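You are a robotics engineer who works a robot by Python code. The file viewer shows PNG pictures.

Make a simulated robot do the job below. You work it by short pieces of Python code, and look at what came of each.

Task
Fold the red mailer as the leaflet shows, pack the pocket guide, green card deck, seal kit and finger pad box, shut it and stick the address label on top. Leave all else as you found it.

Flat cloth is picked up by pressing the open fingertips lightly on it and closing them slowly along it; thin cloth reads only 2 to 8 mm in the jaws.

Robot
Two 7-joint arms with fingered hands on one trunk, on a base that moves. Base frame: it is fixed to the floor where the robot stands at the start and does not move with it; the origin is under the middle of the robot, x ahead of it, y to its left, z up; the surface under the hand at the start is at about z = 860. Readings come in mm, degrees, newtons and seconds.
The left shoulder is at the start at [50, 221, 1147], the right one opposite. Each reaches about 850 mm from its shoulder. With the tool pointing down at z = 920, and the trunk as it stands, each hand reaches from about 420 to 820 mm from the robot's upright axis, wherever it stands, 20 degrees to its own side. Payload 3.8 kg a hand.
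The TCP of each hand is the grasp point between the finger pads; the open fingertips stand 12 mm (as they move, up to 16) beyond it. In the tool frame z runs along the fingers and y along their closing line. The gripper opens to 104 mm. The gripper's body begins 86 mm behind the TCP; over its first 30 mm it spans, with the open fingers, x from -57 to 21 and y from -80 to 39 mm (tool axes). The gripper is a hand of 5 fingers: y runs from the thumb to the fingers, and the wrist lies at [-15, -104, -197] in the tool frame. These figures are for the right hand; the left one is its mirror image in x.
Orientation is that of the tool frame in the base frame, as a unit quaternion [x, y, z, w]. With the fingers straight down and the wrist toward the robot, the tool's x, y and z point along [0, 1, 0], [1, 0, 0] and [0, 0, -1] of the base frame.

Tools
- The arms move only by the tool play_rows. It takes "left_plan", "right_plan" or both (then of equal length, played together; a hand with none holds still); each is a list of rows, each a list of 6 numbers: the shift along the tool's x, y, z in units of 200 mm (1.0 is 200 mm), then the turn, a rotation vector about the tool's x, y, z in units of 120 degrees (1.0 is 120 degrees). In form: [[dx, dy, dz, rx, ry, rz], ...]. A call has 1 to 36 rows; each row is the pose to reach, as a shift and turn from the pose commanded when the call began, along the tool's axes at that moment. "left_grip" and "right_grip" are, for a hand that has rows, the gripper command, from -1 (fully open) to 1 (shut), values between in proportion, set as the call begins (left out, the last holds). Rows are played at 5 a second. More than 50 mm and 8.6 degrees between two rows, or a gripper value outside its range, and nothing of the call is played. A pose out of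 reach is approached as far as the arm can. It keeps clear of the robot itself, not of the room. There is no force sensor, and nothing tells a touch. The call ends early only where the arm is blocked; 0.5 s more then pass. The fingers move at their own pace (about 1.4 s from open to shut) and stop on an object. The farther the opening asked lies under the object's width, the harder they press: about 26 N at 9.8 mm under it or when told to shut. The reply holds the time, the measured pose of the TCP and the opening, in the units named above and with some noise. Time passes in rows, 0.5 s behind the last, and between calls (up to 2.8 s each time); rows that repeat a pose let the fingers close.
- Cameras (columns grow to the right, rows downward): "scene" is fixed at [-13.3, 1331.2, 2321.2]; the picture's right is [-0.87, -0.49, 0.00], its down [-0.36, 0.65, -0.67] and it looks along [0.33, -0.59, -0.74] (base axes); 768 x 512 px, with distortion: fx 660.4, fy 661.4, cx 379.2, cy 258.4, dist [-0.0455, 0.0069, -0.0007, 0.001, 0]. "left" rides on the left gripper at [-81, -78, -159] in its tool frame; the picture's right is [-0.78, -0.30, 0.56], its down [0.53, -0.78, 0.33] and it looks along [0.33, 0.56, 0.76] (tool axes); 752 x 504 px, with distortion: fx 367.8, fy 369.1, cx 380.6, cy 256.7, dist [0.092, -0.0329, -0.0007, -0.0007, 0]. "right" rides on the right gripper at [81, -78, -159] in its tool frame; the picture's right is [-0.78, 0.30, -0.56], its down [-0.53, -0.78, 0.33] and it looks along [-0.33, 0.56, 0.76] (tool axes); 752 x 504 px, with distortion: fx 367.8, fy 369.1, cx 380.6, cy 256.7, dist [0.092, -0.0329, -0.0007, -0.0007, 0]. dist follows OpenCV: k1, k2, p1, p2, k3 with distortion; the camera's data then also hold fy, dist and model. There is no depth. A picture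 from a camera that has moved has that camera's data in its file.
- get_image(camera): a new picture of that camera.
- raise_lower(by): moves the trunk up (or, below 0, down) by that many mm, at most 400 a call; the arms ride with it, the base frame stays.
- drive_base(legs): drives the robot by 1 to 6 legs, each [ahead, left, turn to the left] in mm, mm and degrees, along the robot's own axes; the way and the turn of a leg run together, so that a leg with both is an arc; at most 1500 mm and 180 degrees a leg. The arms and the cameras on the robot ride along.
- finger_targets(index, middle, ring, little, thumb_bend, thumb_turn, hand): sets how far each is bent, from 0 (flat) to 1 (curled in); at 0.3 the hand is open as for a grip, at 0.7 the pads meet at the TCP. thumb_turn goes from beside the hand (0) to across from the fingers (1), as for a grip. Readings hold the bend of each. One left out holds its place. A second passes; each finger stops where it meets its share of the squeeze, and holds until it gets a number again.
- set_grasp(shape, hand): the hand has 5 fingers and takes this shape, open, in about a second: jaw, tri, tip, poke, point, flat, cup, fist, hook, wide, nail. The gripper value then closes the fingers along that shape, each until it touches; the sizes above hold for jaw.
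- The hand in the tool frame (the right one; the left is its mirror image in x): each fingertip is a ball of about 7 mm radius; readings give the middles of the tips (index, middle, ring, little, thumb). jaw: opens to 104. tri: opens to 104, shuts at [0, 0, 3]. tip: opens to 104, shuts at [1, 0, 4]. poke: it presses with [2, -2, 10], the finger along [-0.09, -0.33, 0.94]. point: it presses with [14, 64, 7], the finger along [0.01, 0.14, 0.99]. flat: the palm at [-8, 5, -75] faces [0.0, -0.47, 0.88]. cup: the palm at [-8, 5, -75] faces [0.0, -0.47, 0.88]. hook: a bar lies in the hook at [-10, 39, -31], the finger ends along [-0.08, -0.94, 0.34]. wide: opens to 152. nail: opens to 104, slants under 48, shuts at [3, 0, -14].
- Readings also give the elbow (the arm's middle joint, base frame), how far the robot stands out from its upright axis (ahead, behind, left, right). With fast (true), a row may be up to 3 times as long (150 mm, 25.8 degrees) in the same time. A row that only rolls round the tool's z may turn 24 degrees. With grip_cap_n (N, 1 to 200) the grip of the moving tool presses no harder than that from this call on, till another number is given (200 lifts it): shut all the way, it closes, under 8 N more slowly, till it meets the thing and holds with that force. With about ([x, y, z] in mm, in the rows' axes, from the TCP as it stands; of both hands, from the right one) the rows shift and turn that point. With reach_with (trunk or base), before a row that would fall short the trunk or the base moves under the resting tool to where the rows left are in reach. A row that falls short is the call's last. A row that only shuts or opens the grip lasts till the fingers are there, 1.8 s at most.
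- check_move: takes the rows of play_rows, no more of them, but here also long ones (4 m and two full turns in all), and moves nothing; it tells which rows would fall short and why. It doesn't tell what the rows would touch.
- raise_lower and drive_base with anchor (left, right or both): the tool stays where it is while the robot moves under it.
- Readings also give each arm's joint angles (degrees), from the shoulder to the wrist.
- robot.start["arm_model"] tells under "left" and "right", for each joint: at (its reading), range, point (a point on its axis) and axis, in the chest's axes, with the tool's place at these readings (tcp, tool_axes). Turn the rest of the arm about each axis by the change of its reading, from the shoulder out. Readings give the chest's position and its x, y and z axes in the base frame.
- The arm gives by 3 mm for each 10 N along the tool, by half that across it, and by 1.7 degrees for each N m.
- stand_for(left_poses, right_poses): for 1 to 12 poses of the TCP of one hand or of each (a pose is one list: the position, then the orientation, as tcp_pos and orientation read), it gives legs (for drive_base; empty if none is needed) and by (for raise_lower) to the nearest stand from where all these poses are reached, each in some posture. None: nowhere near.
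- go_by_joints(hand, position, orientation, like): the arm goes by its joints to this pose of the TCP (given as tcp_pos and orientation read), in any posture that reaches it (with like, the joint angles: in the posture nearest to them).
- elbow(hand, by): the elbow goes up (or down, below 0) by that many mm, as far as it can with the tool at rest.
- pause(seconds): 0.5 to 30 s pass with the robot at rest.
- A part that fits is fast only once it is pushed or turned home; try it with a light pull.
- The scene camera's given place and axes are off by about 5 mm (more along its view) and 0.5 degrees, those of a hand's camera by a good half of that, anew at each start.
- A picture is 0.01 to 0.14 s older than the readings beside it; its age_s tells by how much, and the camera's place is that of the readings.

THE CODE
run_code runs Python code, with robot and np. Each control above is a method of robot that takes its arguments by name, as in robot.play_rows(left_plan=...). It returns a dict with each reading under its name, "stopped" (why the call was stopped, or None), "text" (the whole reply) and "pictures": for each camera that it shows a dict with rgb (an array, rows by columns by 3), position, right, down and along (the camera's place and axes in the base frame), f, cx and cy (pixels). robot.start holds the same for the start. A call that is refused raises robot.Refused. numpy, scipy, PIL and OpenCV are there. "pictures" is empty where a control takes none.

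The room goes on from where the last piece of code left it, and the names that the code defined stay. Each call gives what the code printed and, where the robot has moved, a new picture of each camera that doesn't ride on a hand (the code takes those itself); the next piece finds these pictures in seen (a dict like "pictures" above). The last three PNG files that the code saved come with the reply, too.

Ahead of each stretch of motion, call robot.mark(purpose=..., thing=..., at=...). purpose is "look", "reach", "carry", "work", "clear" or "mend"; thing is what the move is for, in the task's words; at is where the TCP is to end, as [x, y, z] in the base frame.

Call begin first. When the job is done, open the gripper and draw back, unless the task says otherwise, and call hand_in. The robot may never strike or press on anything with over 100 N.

Request:
begin()

```text
The code runs in /workdir/runs/start0.
t: 0.0
left_tcp_pos: [431.1, 445.8, 1116.3]
left_orientation: [0.707, 0.707, 0.0, 0.0]
left_grip_width: 103.6
left_shape: jaw
left_bend: [0.3, 0.3, 0.3, 0.3, 0.3, 0.97]
left_fingertips: [[-6.1, 57.8, 2.7], [11.5, 59.3, 3.9], [27.0, 59.9, -0.5], [43.0, 56.9, -18.8], [0.0, -59.2, 2.4]]
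left_joint angles: [26.6, 70.8, 25.0, 110.7, 74.7, -101.3, 12.0]
left_elbow: [105.9, 500.9, 1074.9]
right_tcp_pos: [508.7, -1.3, 1148.4]
right_orientation: [0.707, 0.707, 0.0, 0.0]
right_grip_width: 103.6
right_shape: jaw
right_bend: [0.3, 0.3, 0.3, 0.3, 0.3, 0.97]
right_fingertips: [[6.9, 58.5, 2.7], [-10.5, 58.9, 3.7], [-27.9, 59.0, 0.4], [-42.9, 57.1, -19.4], [0.2, -58.9, 1.9]]
right_joint angles: [103.2, 19.7, -62.3, 97.4, -118.9, 107.4, -114.2]
right_elbow: [330.9, -293.5, 1187.0]
trunk travel left (down, up): [-225.0, 231.0]
robot x, y, heading: [0.8, -0.7, -0.1]
stands out: [585.0, 316.0, 568.0, 366.0]
chest position: [10.3, 0.1, 1152.7]
chest axes: [[0.99, 0.0, -0.1411], [0.0, 1.0, -0.0001], [0.1411, 0.0001, 0.99]]
at 0 s; pictures: scene
```

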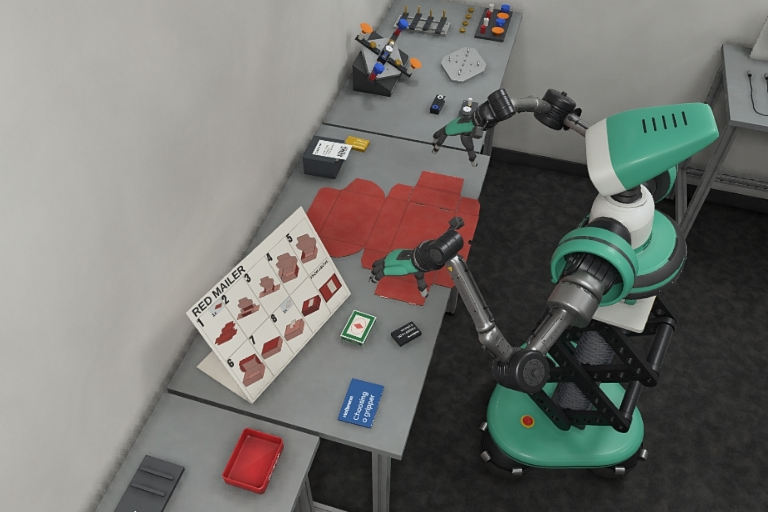

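```python
from PIL import Image
import json
print(robot.start.keys())
pics={}
for c in ['scene','left','right']:
    r=robot.get_image(camera=c)
    p=r['pictures'][c]
    pics[c]=p
    print(c,{k:(v if k!='rgb' else v.shape) for k,v in p.items()})
    Image.fromarray(p['rgb']).resize((p['rgb'].shape[1]*2,p['rgb'].shape[0]*2),Image.LANCZOS).save(f'{c}.png')
print(robot.start['arm_model'])
```

```text
dict_keys(['stopped', 'text', 't', 'left_tcp_pos', 'left_orientation', 'left_grip_width', 'left_shape', 'left_bend', 'left_fingertips', 'left_joint angles', 'left_elbow', 'right_tcp_pos', 'right_orientation', 'right_grip_width', 'right_shape', 'right_bend', 'right_fingertips', 'right_joint angles', 'right_elbow', 'trunk travel left (down, up)', 'robot x, y, heading', 'stands out', 'chest position', 'chest axes', 'pictures', 'arm_model'])
scene {'position': array([ -13.3, 1331.2, 2321.2]), 'right': array([-0.8711, -0.4911,  0.    ]), 'down': array([-0.3637,  0.6451, -0.6719]), 'along': array([ 0.33  , -0.5853, -0.7406]), 'f': 660.4, 'cx': 379.2, 'cy': 258.4, 'fy': 661.4, 'dist': array([-0.0455,  0.0069, -0.0007,  0.001 ,  0.    ]), 'model': 'radial', 'age_s': 0.097, 'rgb': (512, 768, 3)}
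left {'position': array([ 351.8,  365.9, 1278. ]), 'right': array([-0.2949, -0.7767, -0.5566]), 'down': array([-0.7771,  0.5339, -0.3331]), 'along': array([ 0.5559,  0.3343, -0.761 ]), 'f': 367.8, 'cx': 380.6, 'cy': 256.7, 'fy': 369.1, 'dist': array([ 0.092 , -0.0329, -0.0007, -0.0007,  0.    ]), 'model': 'radial', 'age_s': 0.039, 'rgb': (504, 752, 3)}
right {'position': array([ 431.7,   79.4, 1307.7]), 'right': array([ 0.2971, -0.7747,  0.5582]), 'down': array([-0.7777, -0.5355, -0.3293]), 'along': array([ 0.554 , -0.3363, -0.7615]), 'f': 367.8, 'cx': 380.6, 'cy': 256.7, 'fy': 369.1, 'dist': array([ 0.092 , -0.0329, -0.0007, -0.0007,  0.    ]), 'model': 'radial', 'age_s': 0.03, 'rgb': (504, 752, 3)}
{'left': {'at': [26.57, 70.82, 25.05, 110.74, 74.7, -101.29, 12.03], 'range': [[-66.0, 170.0], [-23.0, 147.0], [-147.0, 147.0], [2.0, 144.0], [-164.0, 164.0], [-115.0, 115.0], [-172.0, 172.0]], 'point': [[39.7, 151.9, 0.2], [39.7, 221.0, 0.3], [52.6, 303.7, -25.5], [101.3, 500.9, -62.9], [168.5, 507.0, 22.7], [288.5, 461.4, 205.1], [327.5, 461.4, 166.3]], 'axis': [[0.0, -1.0, -0.0001], [0.8943, 0.0, 0.4475], [-0.147, -0.9445, 0.2937], [0.7615, -0.2975, -0.5758], [-0.5382, 0.2046, -0.8176], [-0.1473, -0.978, -0.1477], [-0.7084, 0.0001, 0.7058]], 'slides': [False, False, False, False, False, False, False], 'tcp': [419.7, 446.4, 24.5], 'tool_axes': [[0.0002, 1.0, 0.0001], [0.99, -0.0002, 0.141], [0.141, 0.0, -0.99]]}, 'right': {'at': [103.23, 19.74, -62.33, 97.42, -118.94, 107.38, -114.22], 'range': [[-66.0, 170.0], [-23.0, 147.0], [-147.0, 147.0], [2.0, 144.0], [-164.0, 164.0], [-115.0, 115.0], [-172.0, 172.0]], 'point': [[39.7, -152.2, 0.2], [39.7, -221.2, 0.2], [120.0, -250.8, 19.1], [312.7, -295.2, 78.6], [347.1, -210.6, 138.1], [361.5, -16.5, 247.1], [400.5, -16.5, 208.2]],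 'axis': [[0.0, -1.0, -0.0001], [0.2291, 0.0001, -0.9734], [0.9162, -0.3377, 0.2156], [-0.3555, -0.4372, 0.8261], [0.0648, 0.8702, 0.4884], [-0.644, 0.4104, -0.6457], [0.7081, 0.0002, -0.7061]], 'slides': [False, False, False, False, False, False, False], 'tcp': [492.7, -1.4, 66.5], 'tool_axes': [[-0.0001, 1.0, 0.0002], [0.9901, 0.0001, 0.1406], [0.1406, 0.0002, -0.9901]]}}
at 0 s; pictures: scene.png, left.png, right.png
```

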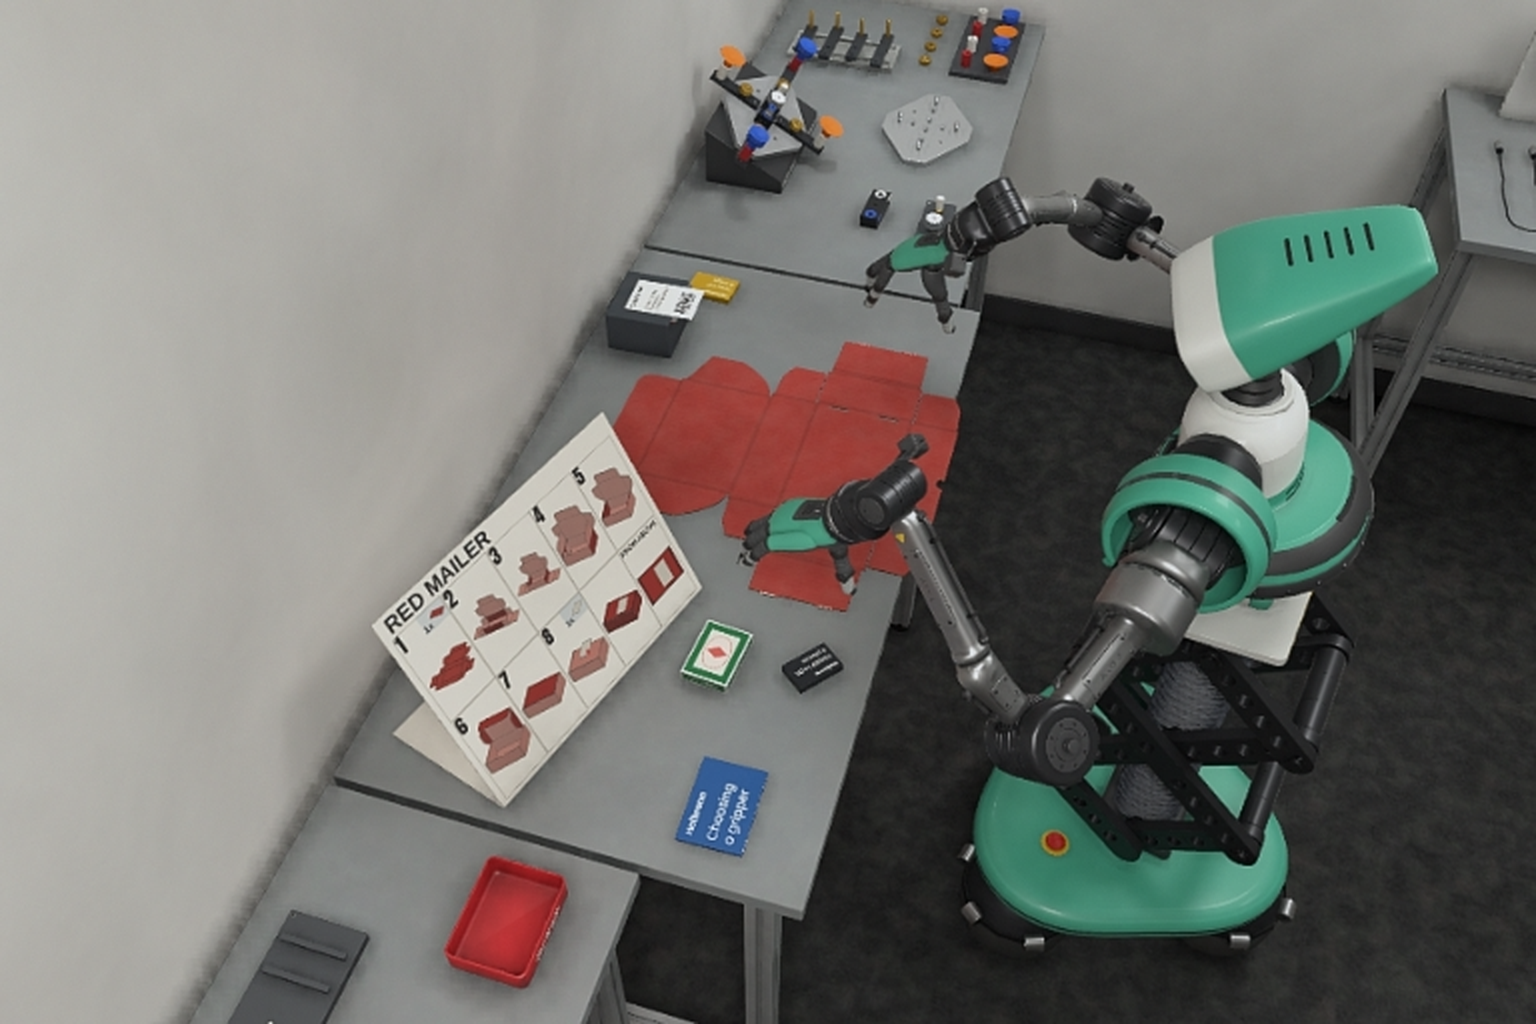

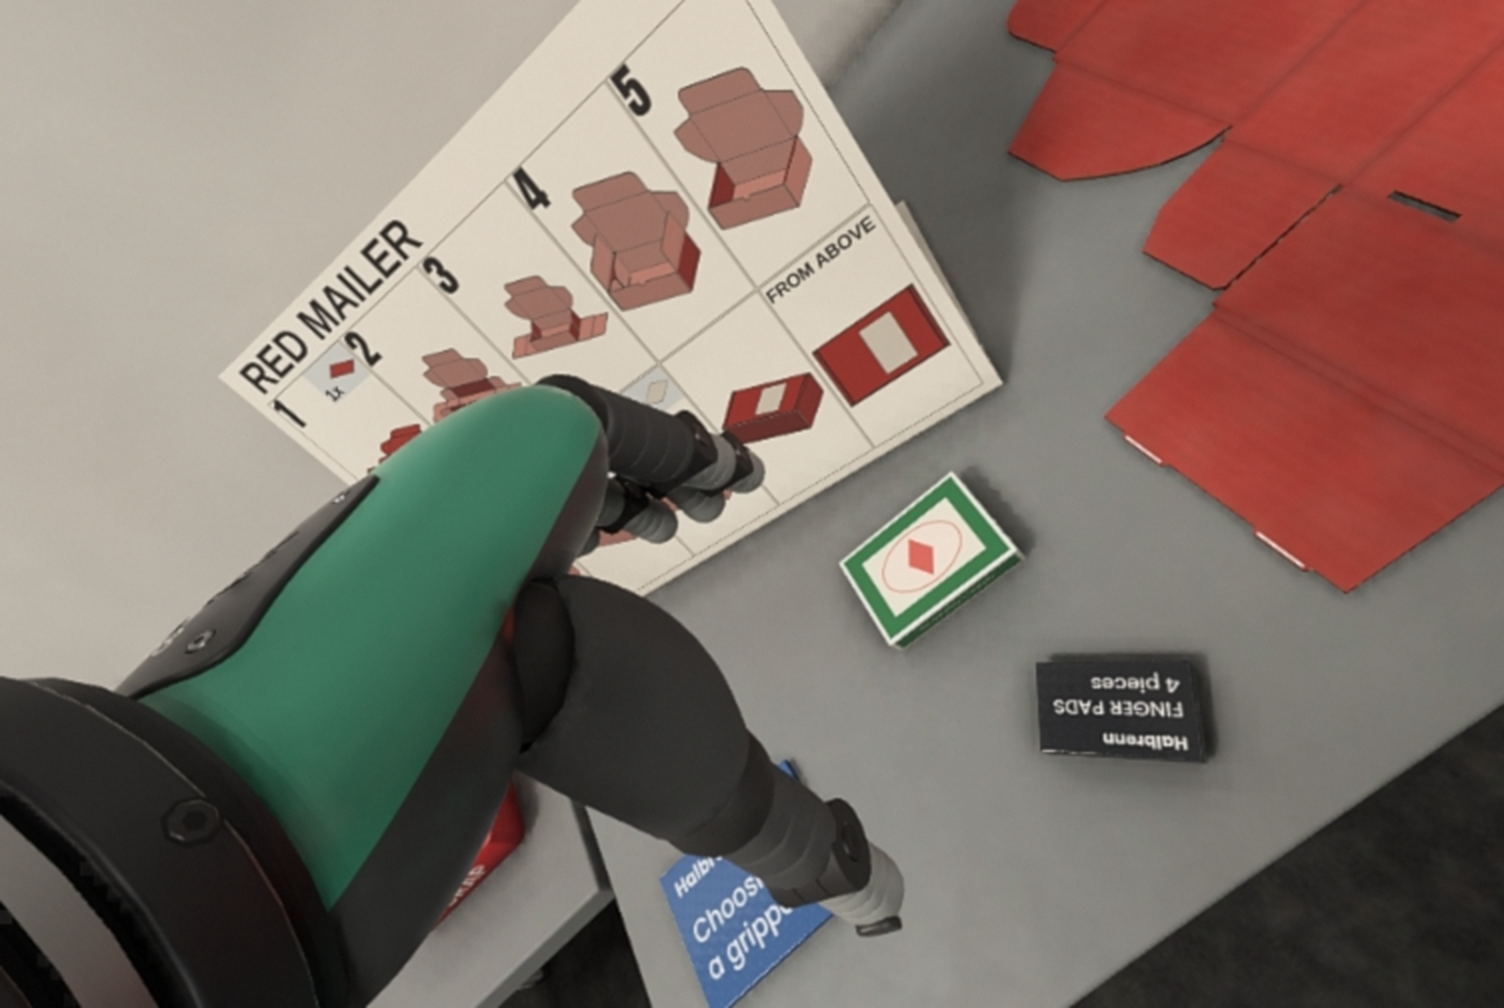

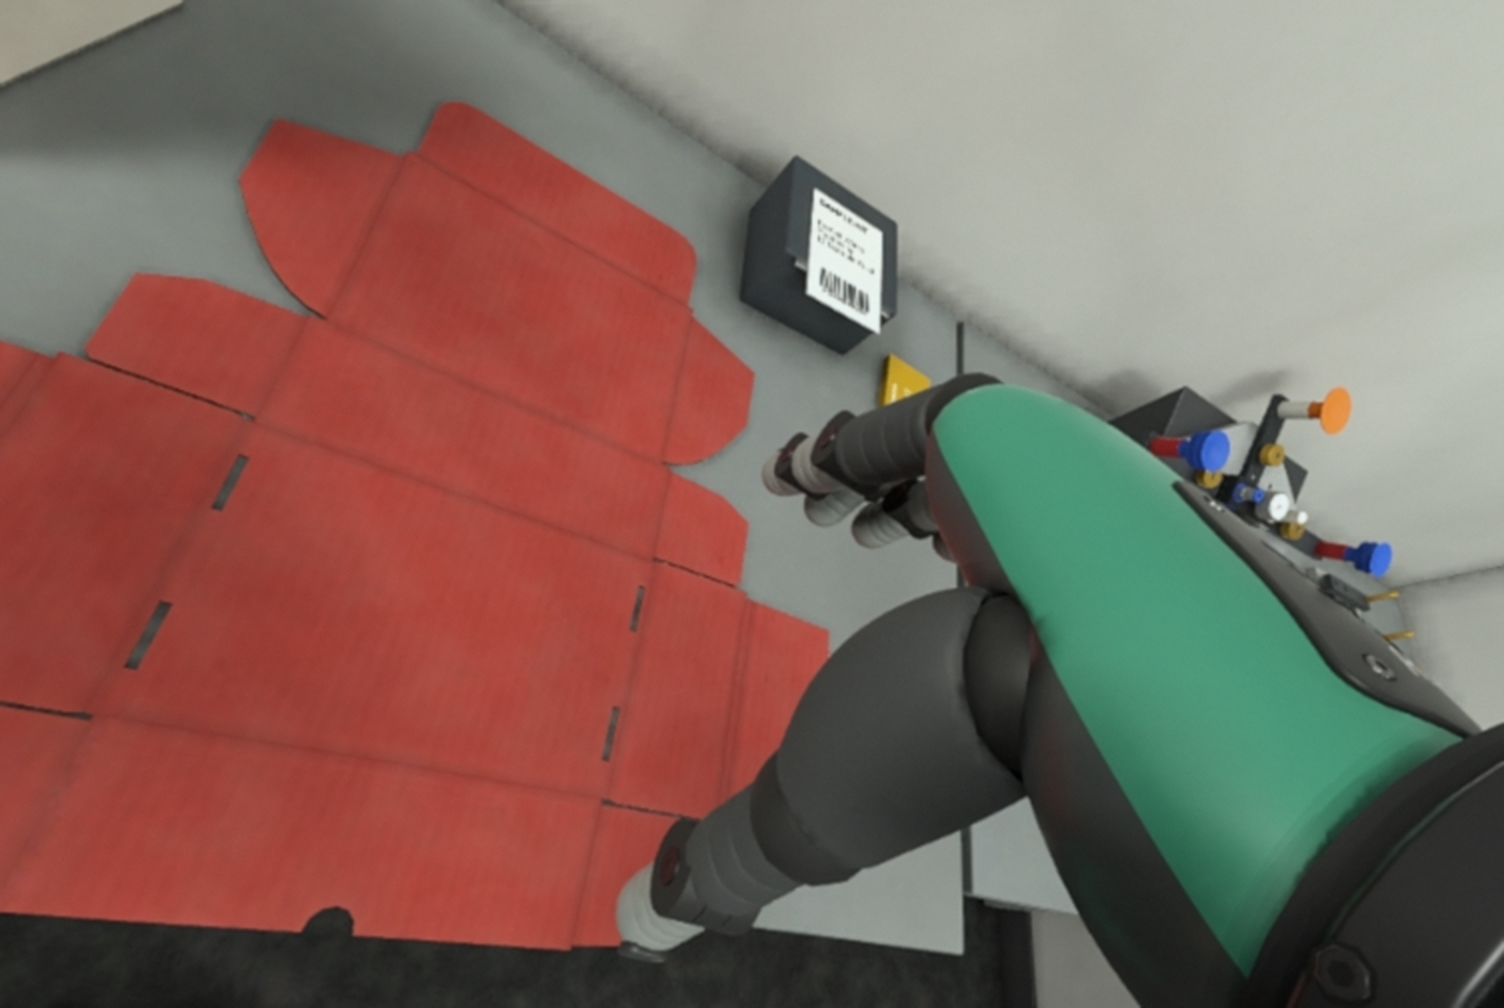

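```python
import cv2
from scipy.spatial.transform import Rotation as Rot, Slerp
np.set_printoptions(precision=1,suppress=True,linewidth=160)
def camK(p): return np.array([[p['f'],0,p['cx']],[0,p.get('fy',p['f']),p['cy']],[0,0,1.]])
def camR(p):
    R=np.array([p['right'],p['down'],p['along']],float)
    u,s,vt=np.linalg.svd(R); return u@vt
def proj(p,P):
    P=np.asarray(P,float); sh=P.shape[:-1]
    Q=(P.reshape(-1,3)-p['position'])@camR(p).T
    x=Q[:,0]/Q[:,2]; y=Q[:,1]/Q[:,2]
    k1,k2,p1,p2,k3=p['dist']; r2=x*x+y*y
    f=1+k1*r2+k2*r2**2+k3*r2**3
    xd=x*f+2*p1*x*y+p2*(r2+2*x*x); yd=y*f+p1*(r2+2*y*y)+2*p2*x*y
    uv=np.stack([p['f']*xd+p['cx'],p['fy']*yd+p['cy']],-1)
    bad=(Q[:,2]<=1)|(r2>2.6)
    uv[bad]=-1e4
    return uv.reshape(sh+(2,))
def ray(p,uv):
    n=cv2.undistortPointsIter(np.array(uv,float).reshape(-1,1,2),camK(p),np.array(p['dist'],float),None,None,(3,100,1e-9)).reshape(-1,2)
    d=np.c_[n,np.ones(len(n))]@camR(p)
    return d/np.linalg.norm(d,axis=1,keepdims=True)
def onz(p,uv,z):
    d=ray(p,uv); t=(z-p['position'][2])/d[:,2]
    return p['position']+d*t[:,None]
def tri(obs):
    A=np.zeros((3,3));b=np.zeros(3)
    for p,uv in obs:
        d=ray(p,uv)[0];M=np.eye(3)-np.outer(d,d);A+=M;b+=M@p['position']
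    X=np.linalg.solve(A,b)
    return X,[np.linalg.norm(proj(p,X)-np.array(uv)) for p,uv in obs]
def grab(c,n=4):
    ps=[robot.get_image(camera=c)['pictures'][c] for i in range(n)]
    p=dict(ps[-1]); p['rgb']=np.mean([q['rgb'] for q in ps],0).round().astype(np.uint8)
    for k in ['position','right','down','along']: p[k]=np.mean([q[k] for q in ps],0)
    return p
def ortho(p,z,xr,yr,s=2,grid=50):
    # picture: up=+x, right=-y
    xs=xr[1]-np.arange(int((xr[1]-xr[0])*s))/s; ys=yr[1]-np.arange(int((yr[1]-yr[0])*s))/s
    Y,X=np.meshgrid(ys,xs)
    uv=proj(p,np.stack([X,Y,np.full_like(X,z)],-1)).astype(np.float32)
    im=cv2.remap(p['rgb'],uv[...,0],uv[...,1],cv2.INTER_CUBIC)
    im=np.ascontiguousarray(im)
    if grid:
        ov=im.copy()
        for x in range(int(np.ceil(xr[0]/grid))*grid,int(xr[1]),grid):
            v=int(round((xr[1]-x)*s)); cv2.line(ov,(0,v),(im.shape[1],v),(0,255,255),1)
        for y in range(int(np.ceil(yr[0]/grid))*grid,int(yr[1]),grid):
            u=int(round((yr[1]-y)*s)); cv2.line(ov,(u,0),(u,im.shape[0]),(0,255,255),1)
        im=cv2.addWeighted(ov,0.3,im,0.7,0)
        for x in range(int(np.ceil(xr[0]/grid))*grid,int(xr[1]),grid):
            v=int(round((xr[1]-x)*s)); cv2.putText(im,str(x),(2,v-2),0,0.45,(255,255,0),1,cv2.LINE_AA)
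        for y in range(int(np.ceil(yr[0]/grid))*grid,int(yr[1]),grid):
            u=int(round((yr[1]-y)*s)); cv2.putText(im,str(y),(u+2,12),0,0.45,(255,255,0),1,cv2.LINE_AA)
    return im
def save(im,n): Image.fromarray(im).save(n+'.png')
def crop(p,u0,v0,u1,v1,s=4):
    im=p['rgb'] if isinstance(p,dict) else p
    return np.array(Image.fromarray(im[v0:v1,u0:u1]).resize((int((u1-u0)*s),int((v1-v0)*s)),Image.LANCZOS))
P0={c:grab(c,8) for c in ['scene','left','right']}
save(ortho(P0['right'],861,(330,1000),(-450,450),1.6),'oR')
save(ortho(P0['left'],861,(330,1000),(-100,800),1.6),'oL')
save(ortho(P0['scene'],861,(330,1050),(-500,850),1.1),'oS')
print(robot.get_image(camera='scene')['text'][:300])
```

```text
taken
at 0 s; pictures: oR.png, oL.png, oS.png
```

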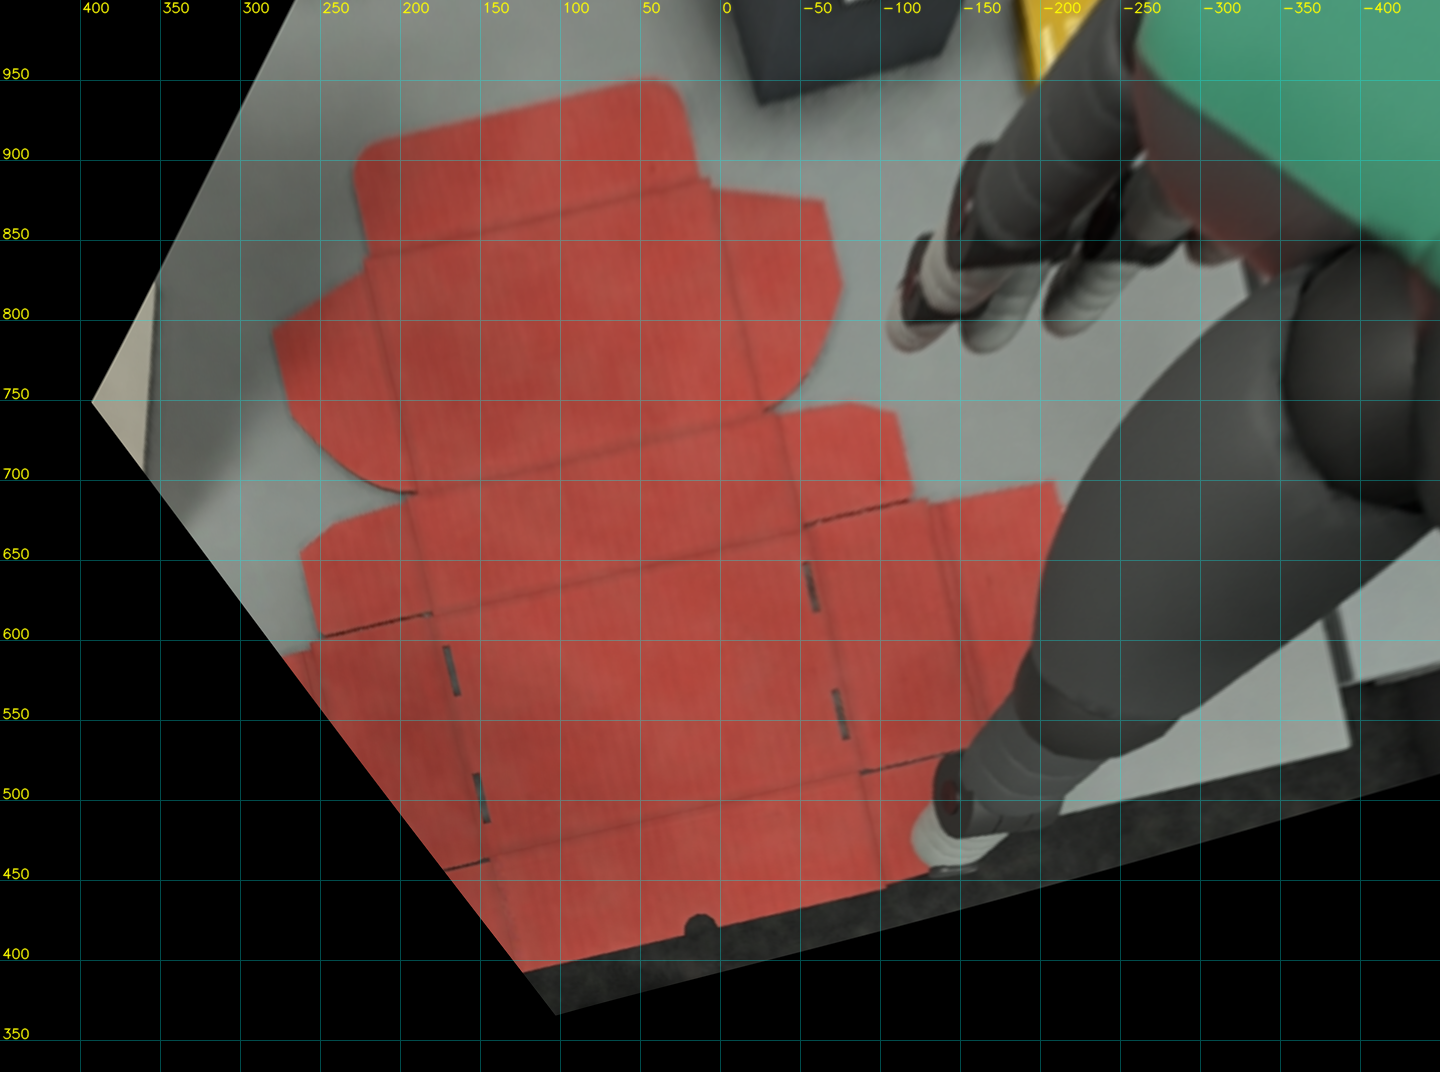

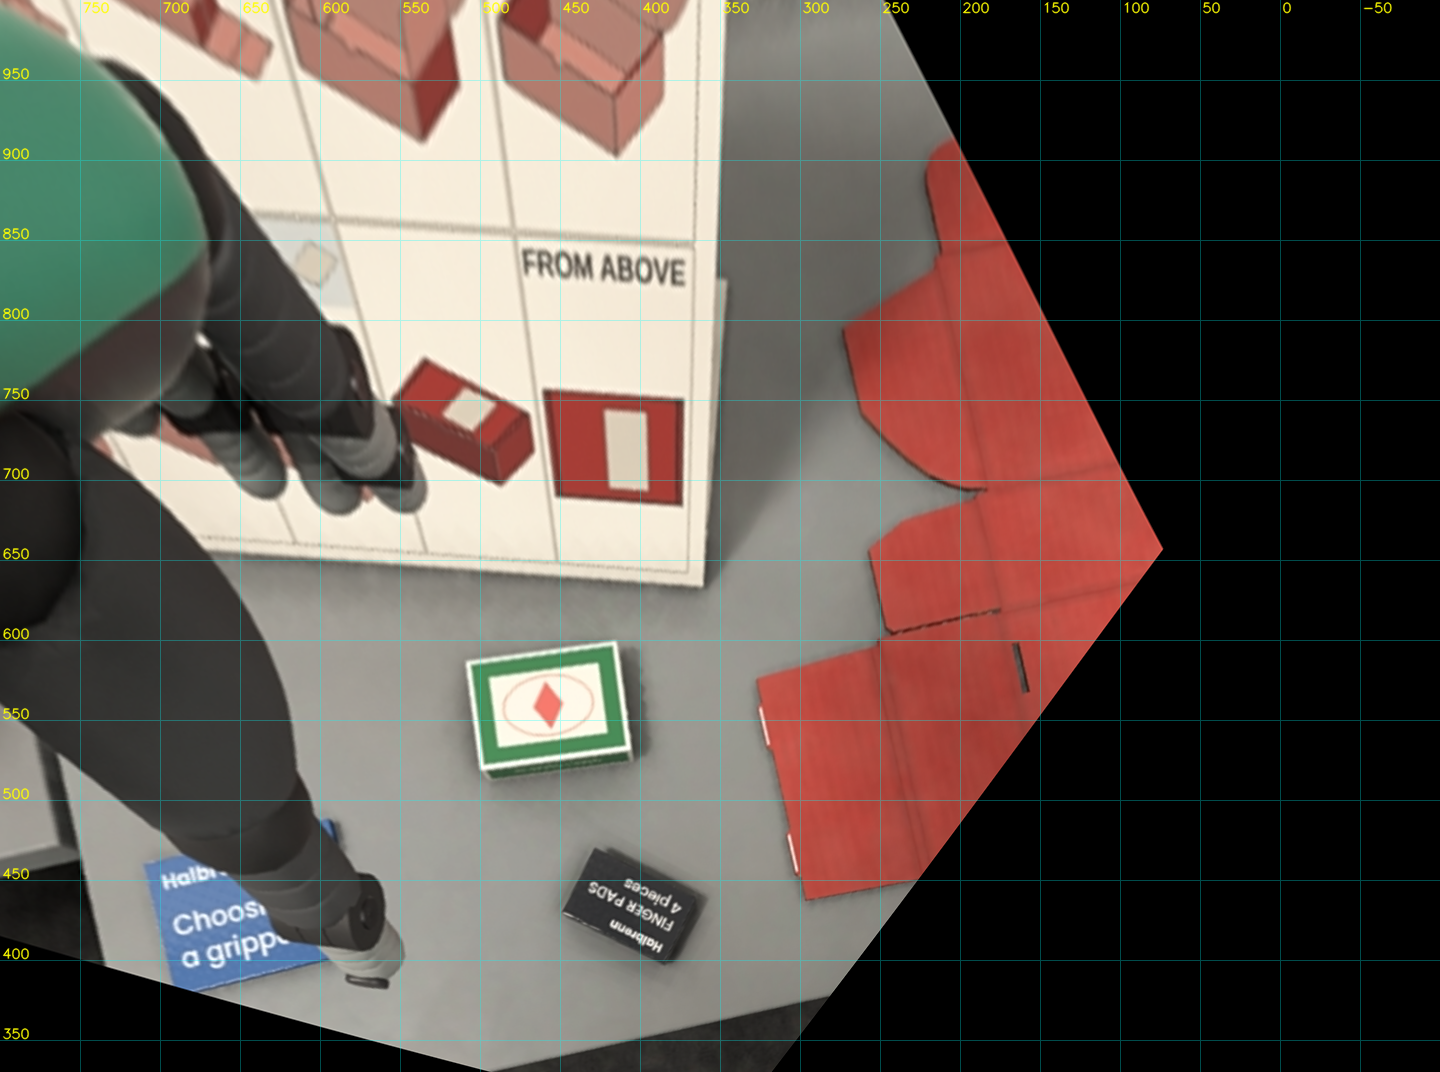

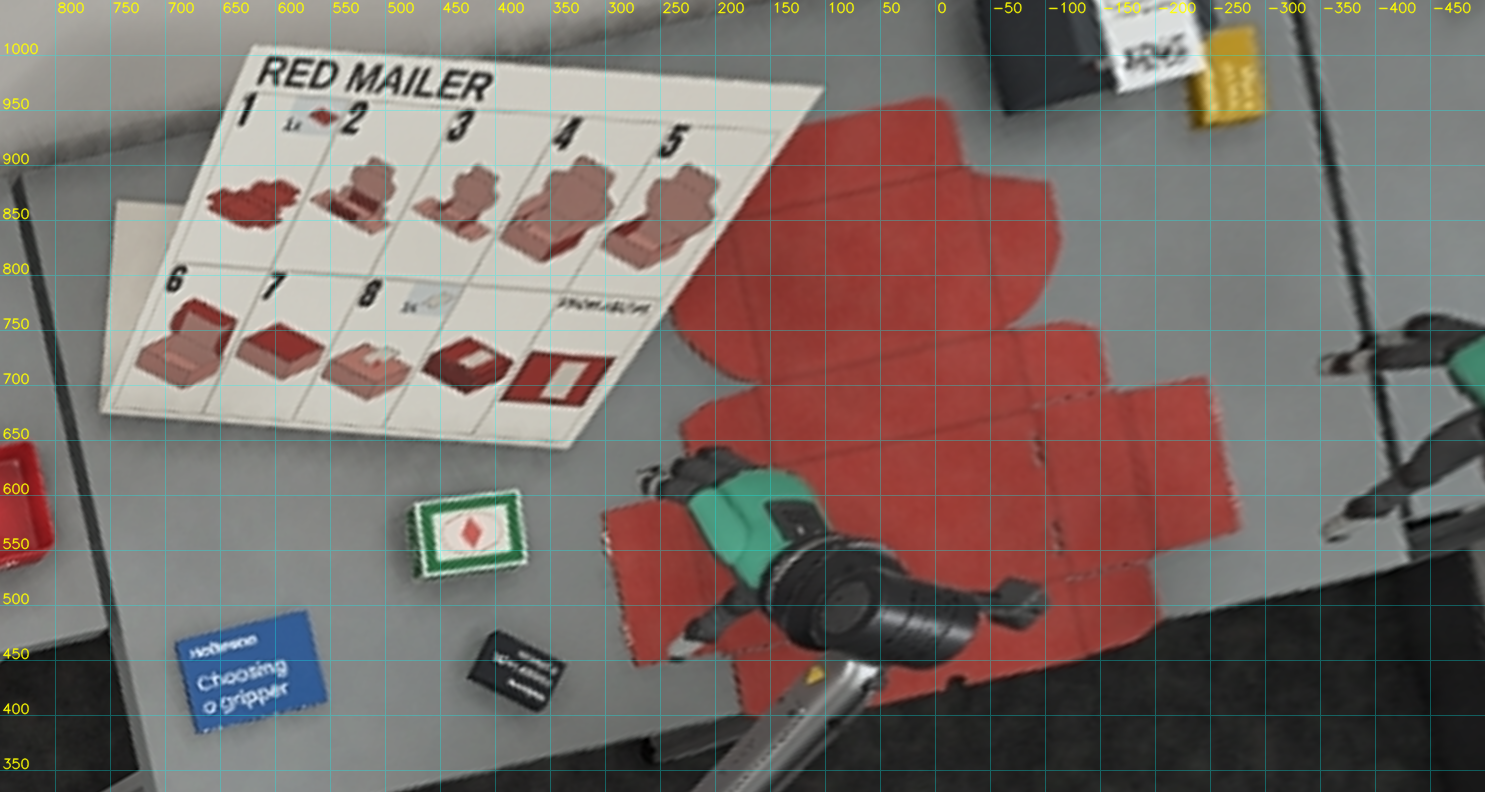

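```python
def warp(p,src,W,H):
    # undistort aware homography
    n=cv2.undistortPoints(np.array(src,float).reshape(-1,1,2),camK(p),np.array(p['dist'])).reshape(-1,2)
    Hm=cv2.getPerspectiveTransform(np.float32([[0,0],[W,0],[W,H],[0,H]]),np.float32(n))
    U,V=np.meshgrid(np.arange(W),np.arange(H))
    q=np.stack([U,V,np.ones_like(U)],-1)@Hm.T; q=q/q[...,2:]
    Pw=p['position']+100*q@camR(p)
    uv=proj(p,Pw).astype(np.float32)
    return cv2.remap(p['rgb'],uv[...,0],uv[...,1],cv2.INTER_LANCZOS4)
S=grab('scene',16)
save(warp(S,[[186,313],[300.5,206],[351,294.5],[252,403]],1600,1100),'leafS')
L=grab('left',16)
save(crop(L,180,10,500,240,5),'leafL')
R_=grab('right',16)
save(crop(R_,350,60,490,220,8),'labelR')
```

```text
at 0 s; pictures: leafS.png, leafL.png, labelR.png
```

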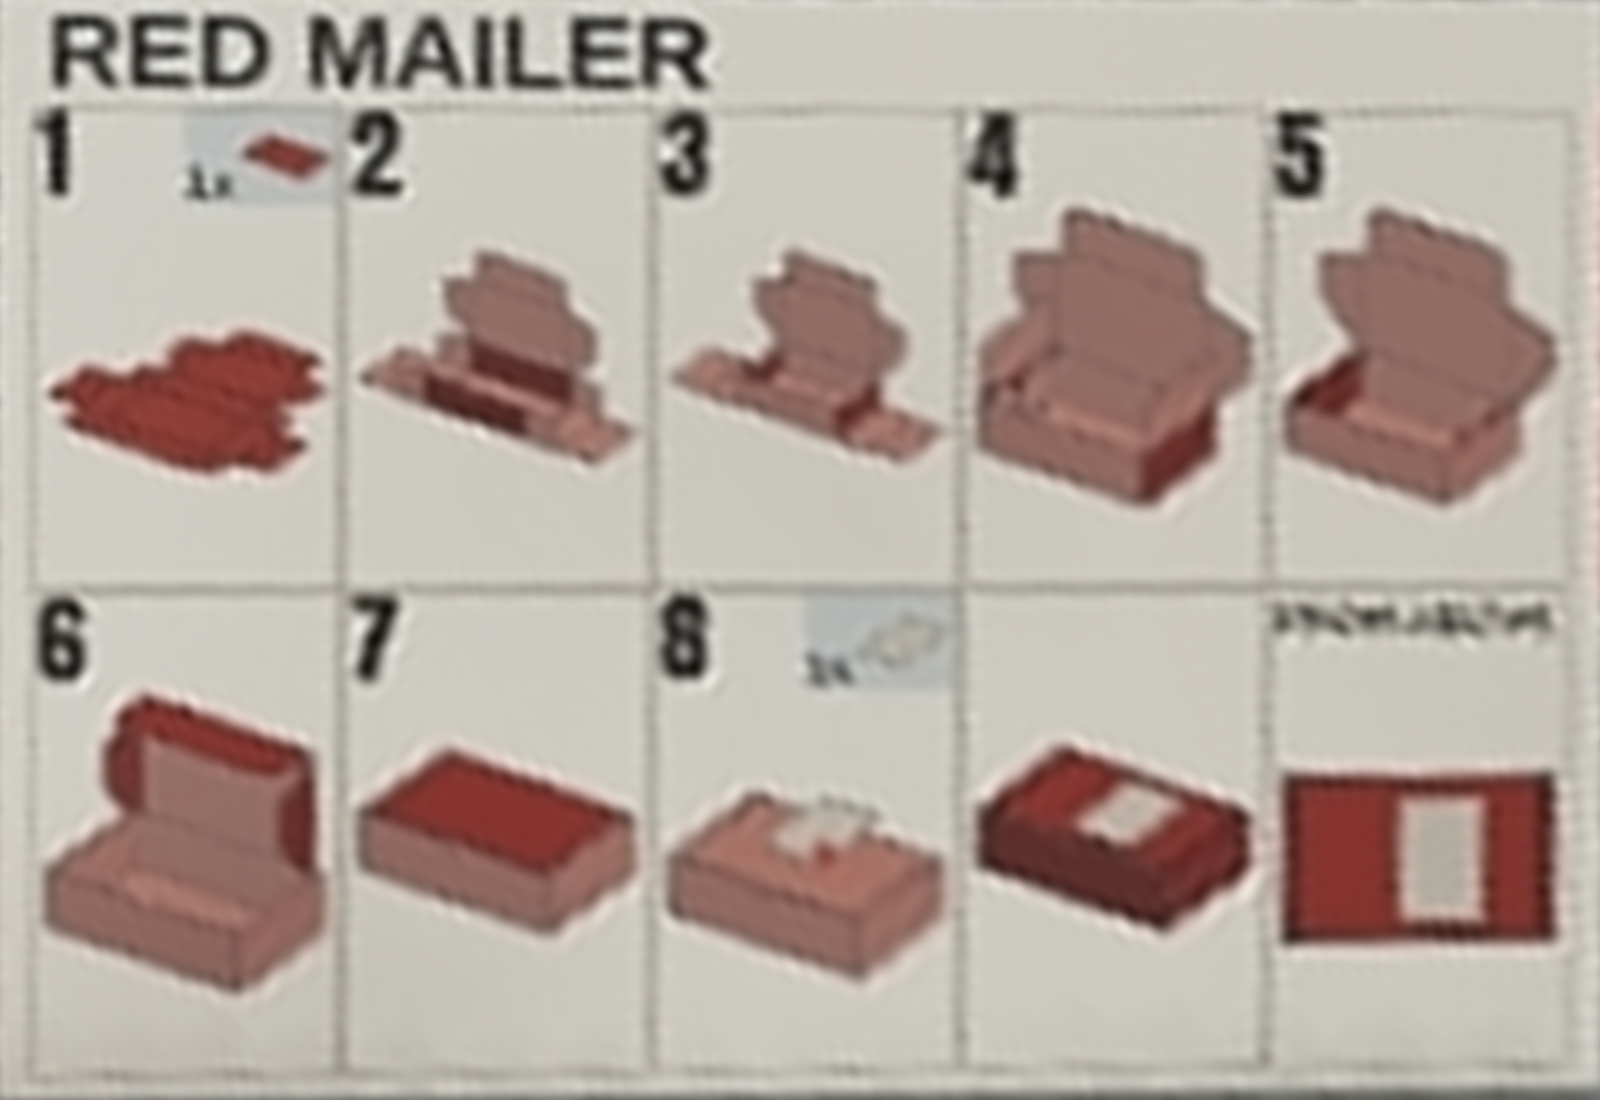

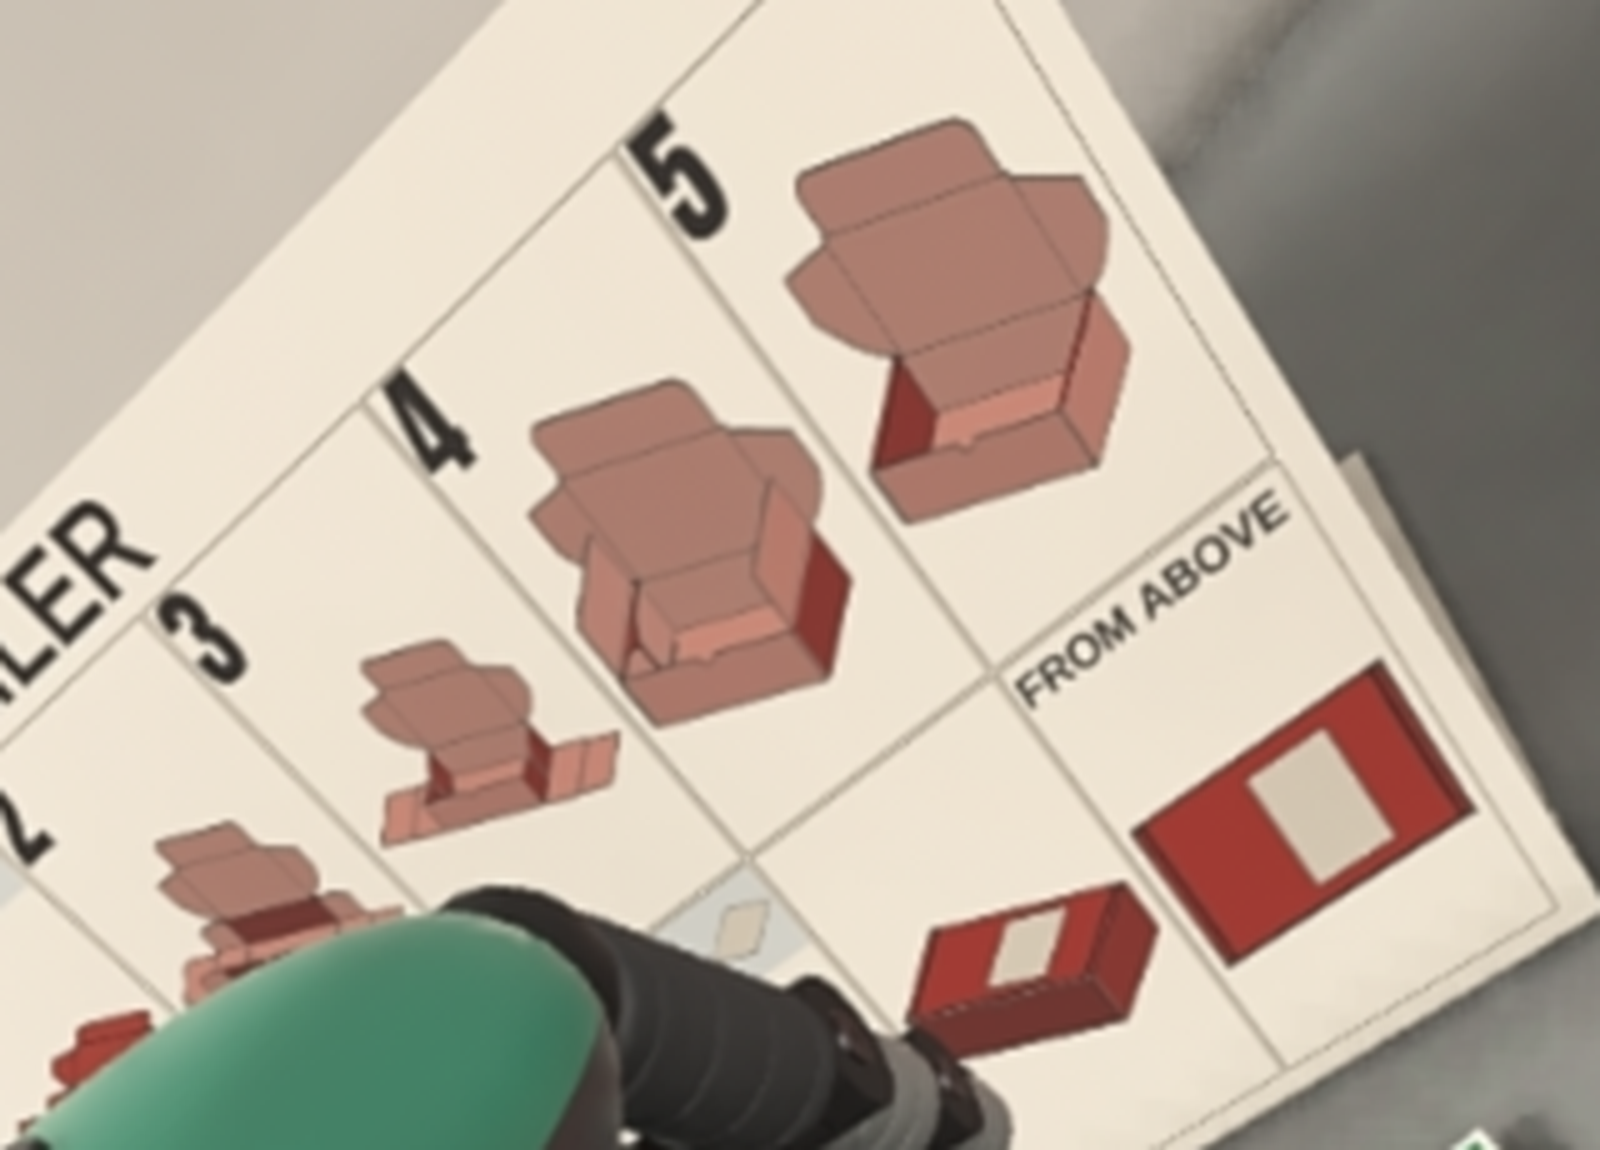

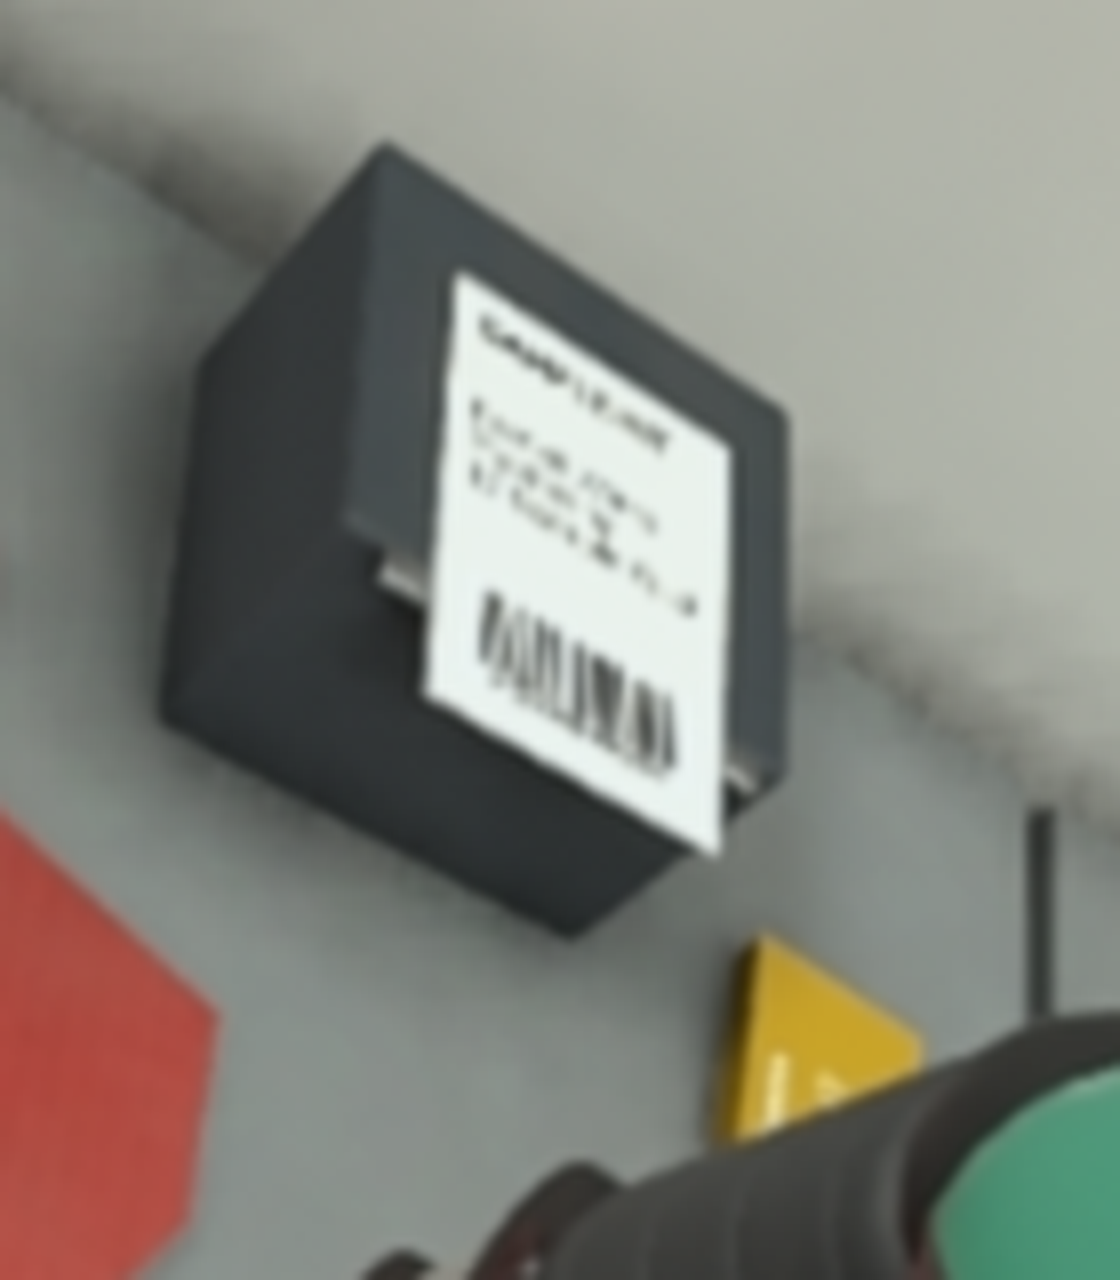

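```python
np.set_printoptions(precision=2,suppress=True,linewidth=160)
def Rz(d): return Rot.from_euler('z',d,degrees=True).as_matrix()
def Rx(d): return Rot.from_euler('x',d,degrees=True).as_matrix()
def Ry(d): return Rot.from_euler('y',d,degrees=True).as_matrix()
BOX={'o':np.array([567,46,860.]),'a':13.1}
def B2W(P): return np.asarray(P,float)@Rz(BOX['a']).T+BOX['o']
def W2B(P): return (np.asarray(P,float)-BOX['o'])@Rz(BOX['a'])
def inbox(p):
    q=dict(p); q['position']=W2B(p['position'])
    for k in ['right','down','along']: q[k]=np.asarray(p[k])@Rz(BOX['a'])
    return q
save(ortho(inbox(R_),3,(-180,400),(-300,300),2.4,20),'oR')
save(ortho(inbox(L),3,(-180,400),(0,600),2.4,20),'oL')
save(crop(R_,290,380,400,490,10),'thumb')
```

```text
at 0 s; pictures: oR.png, oL.png, thumb.png
```

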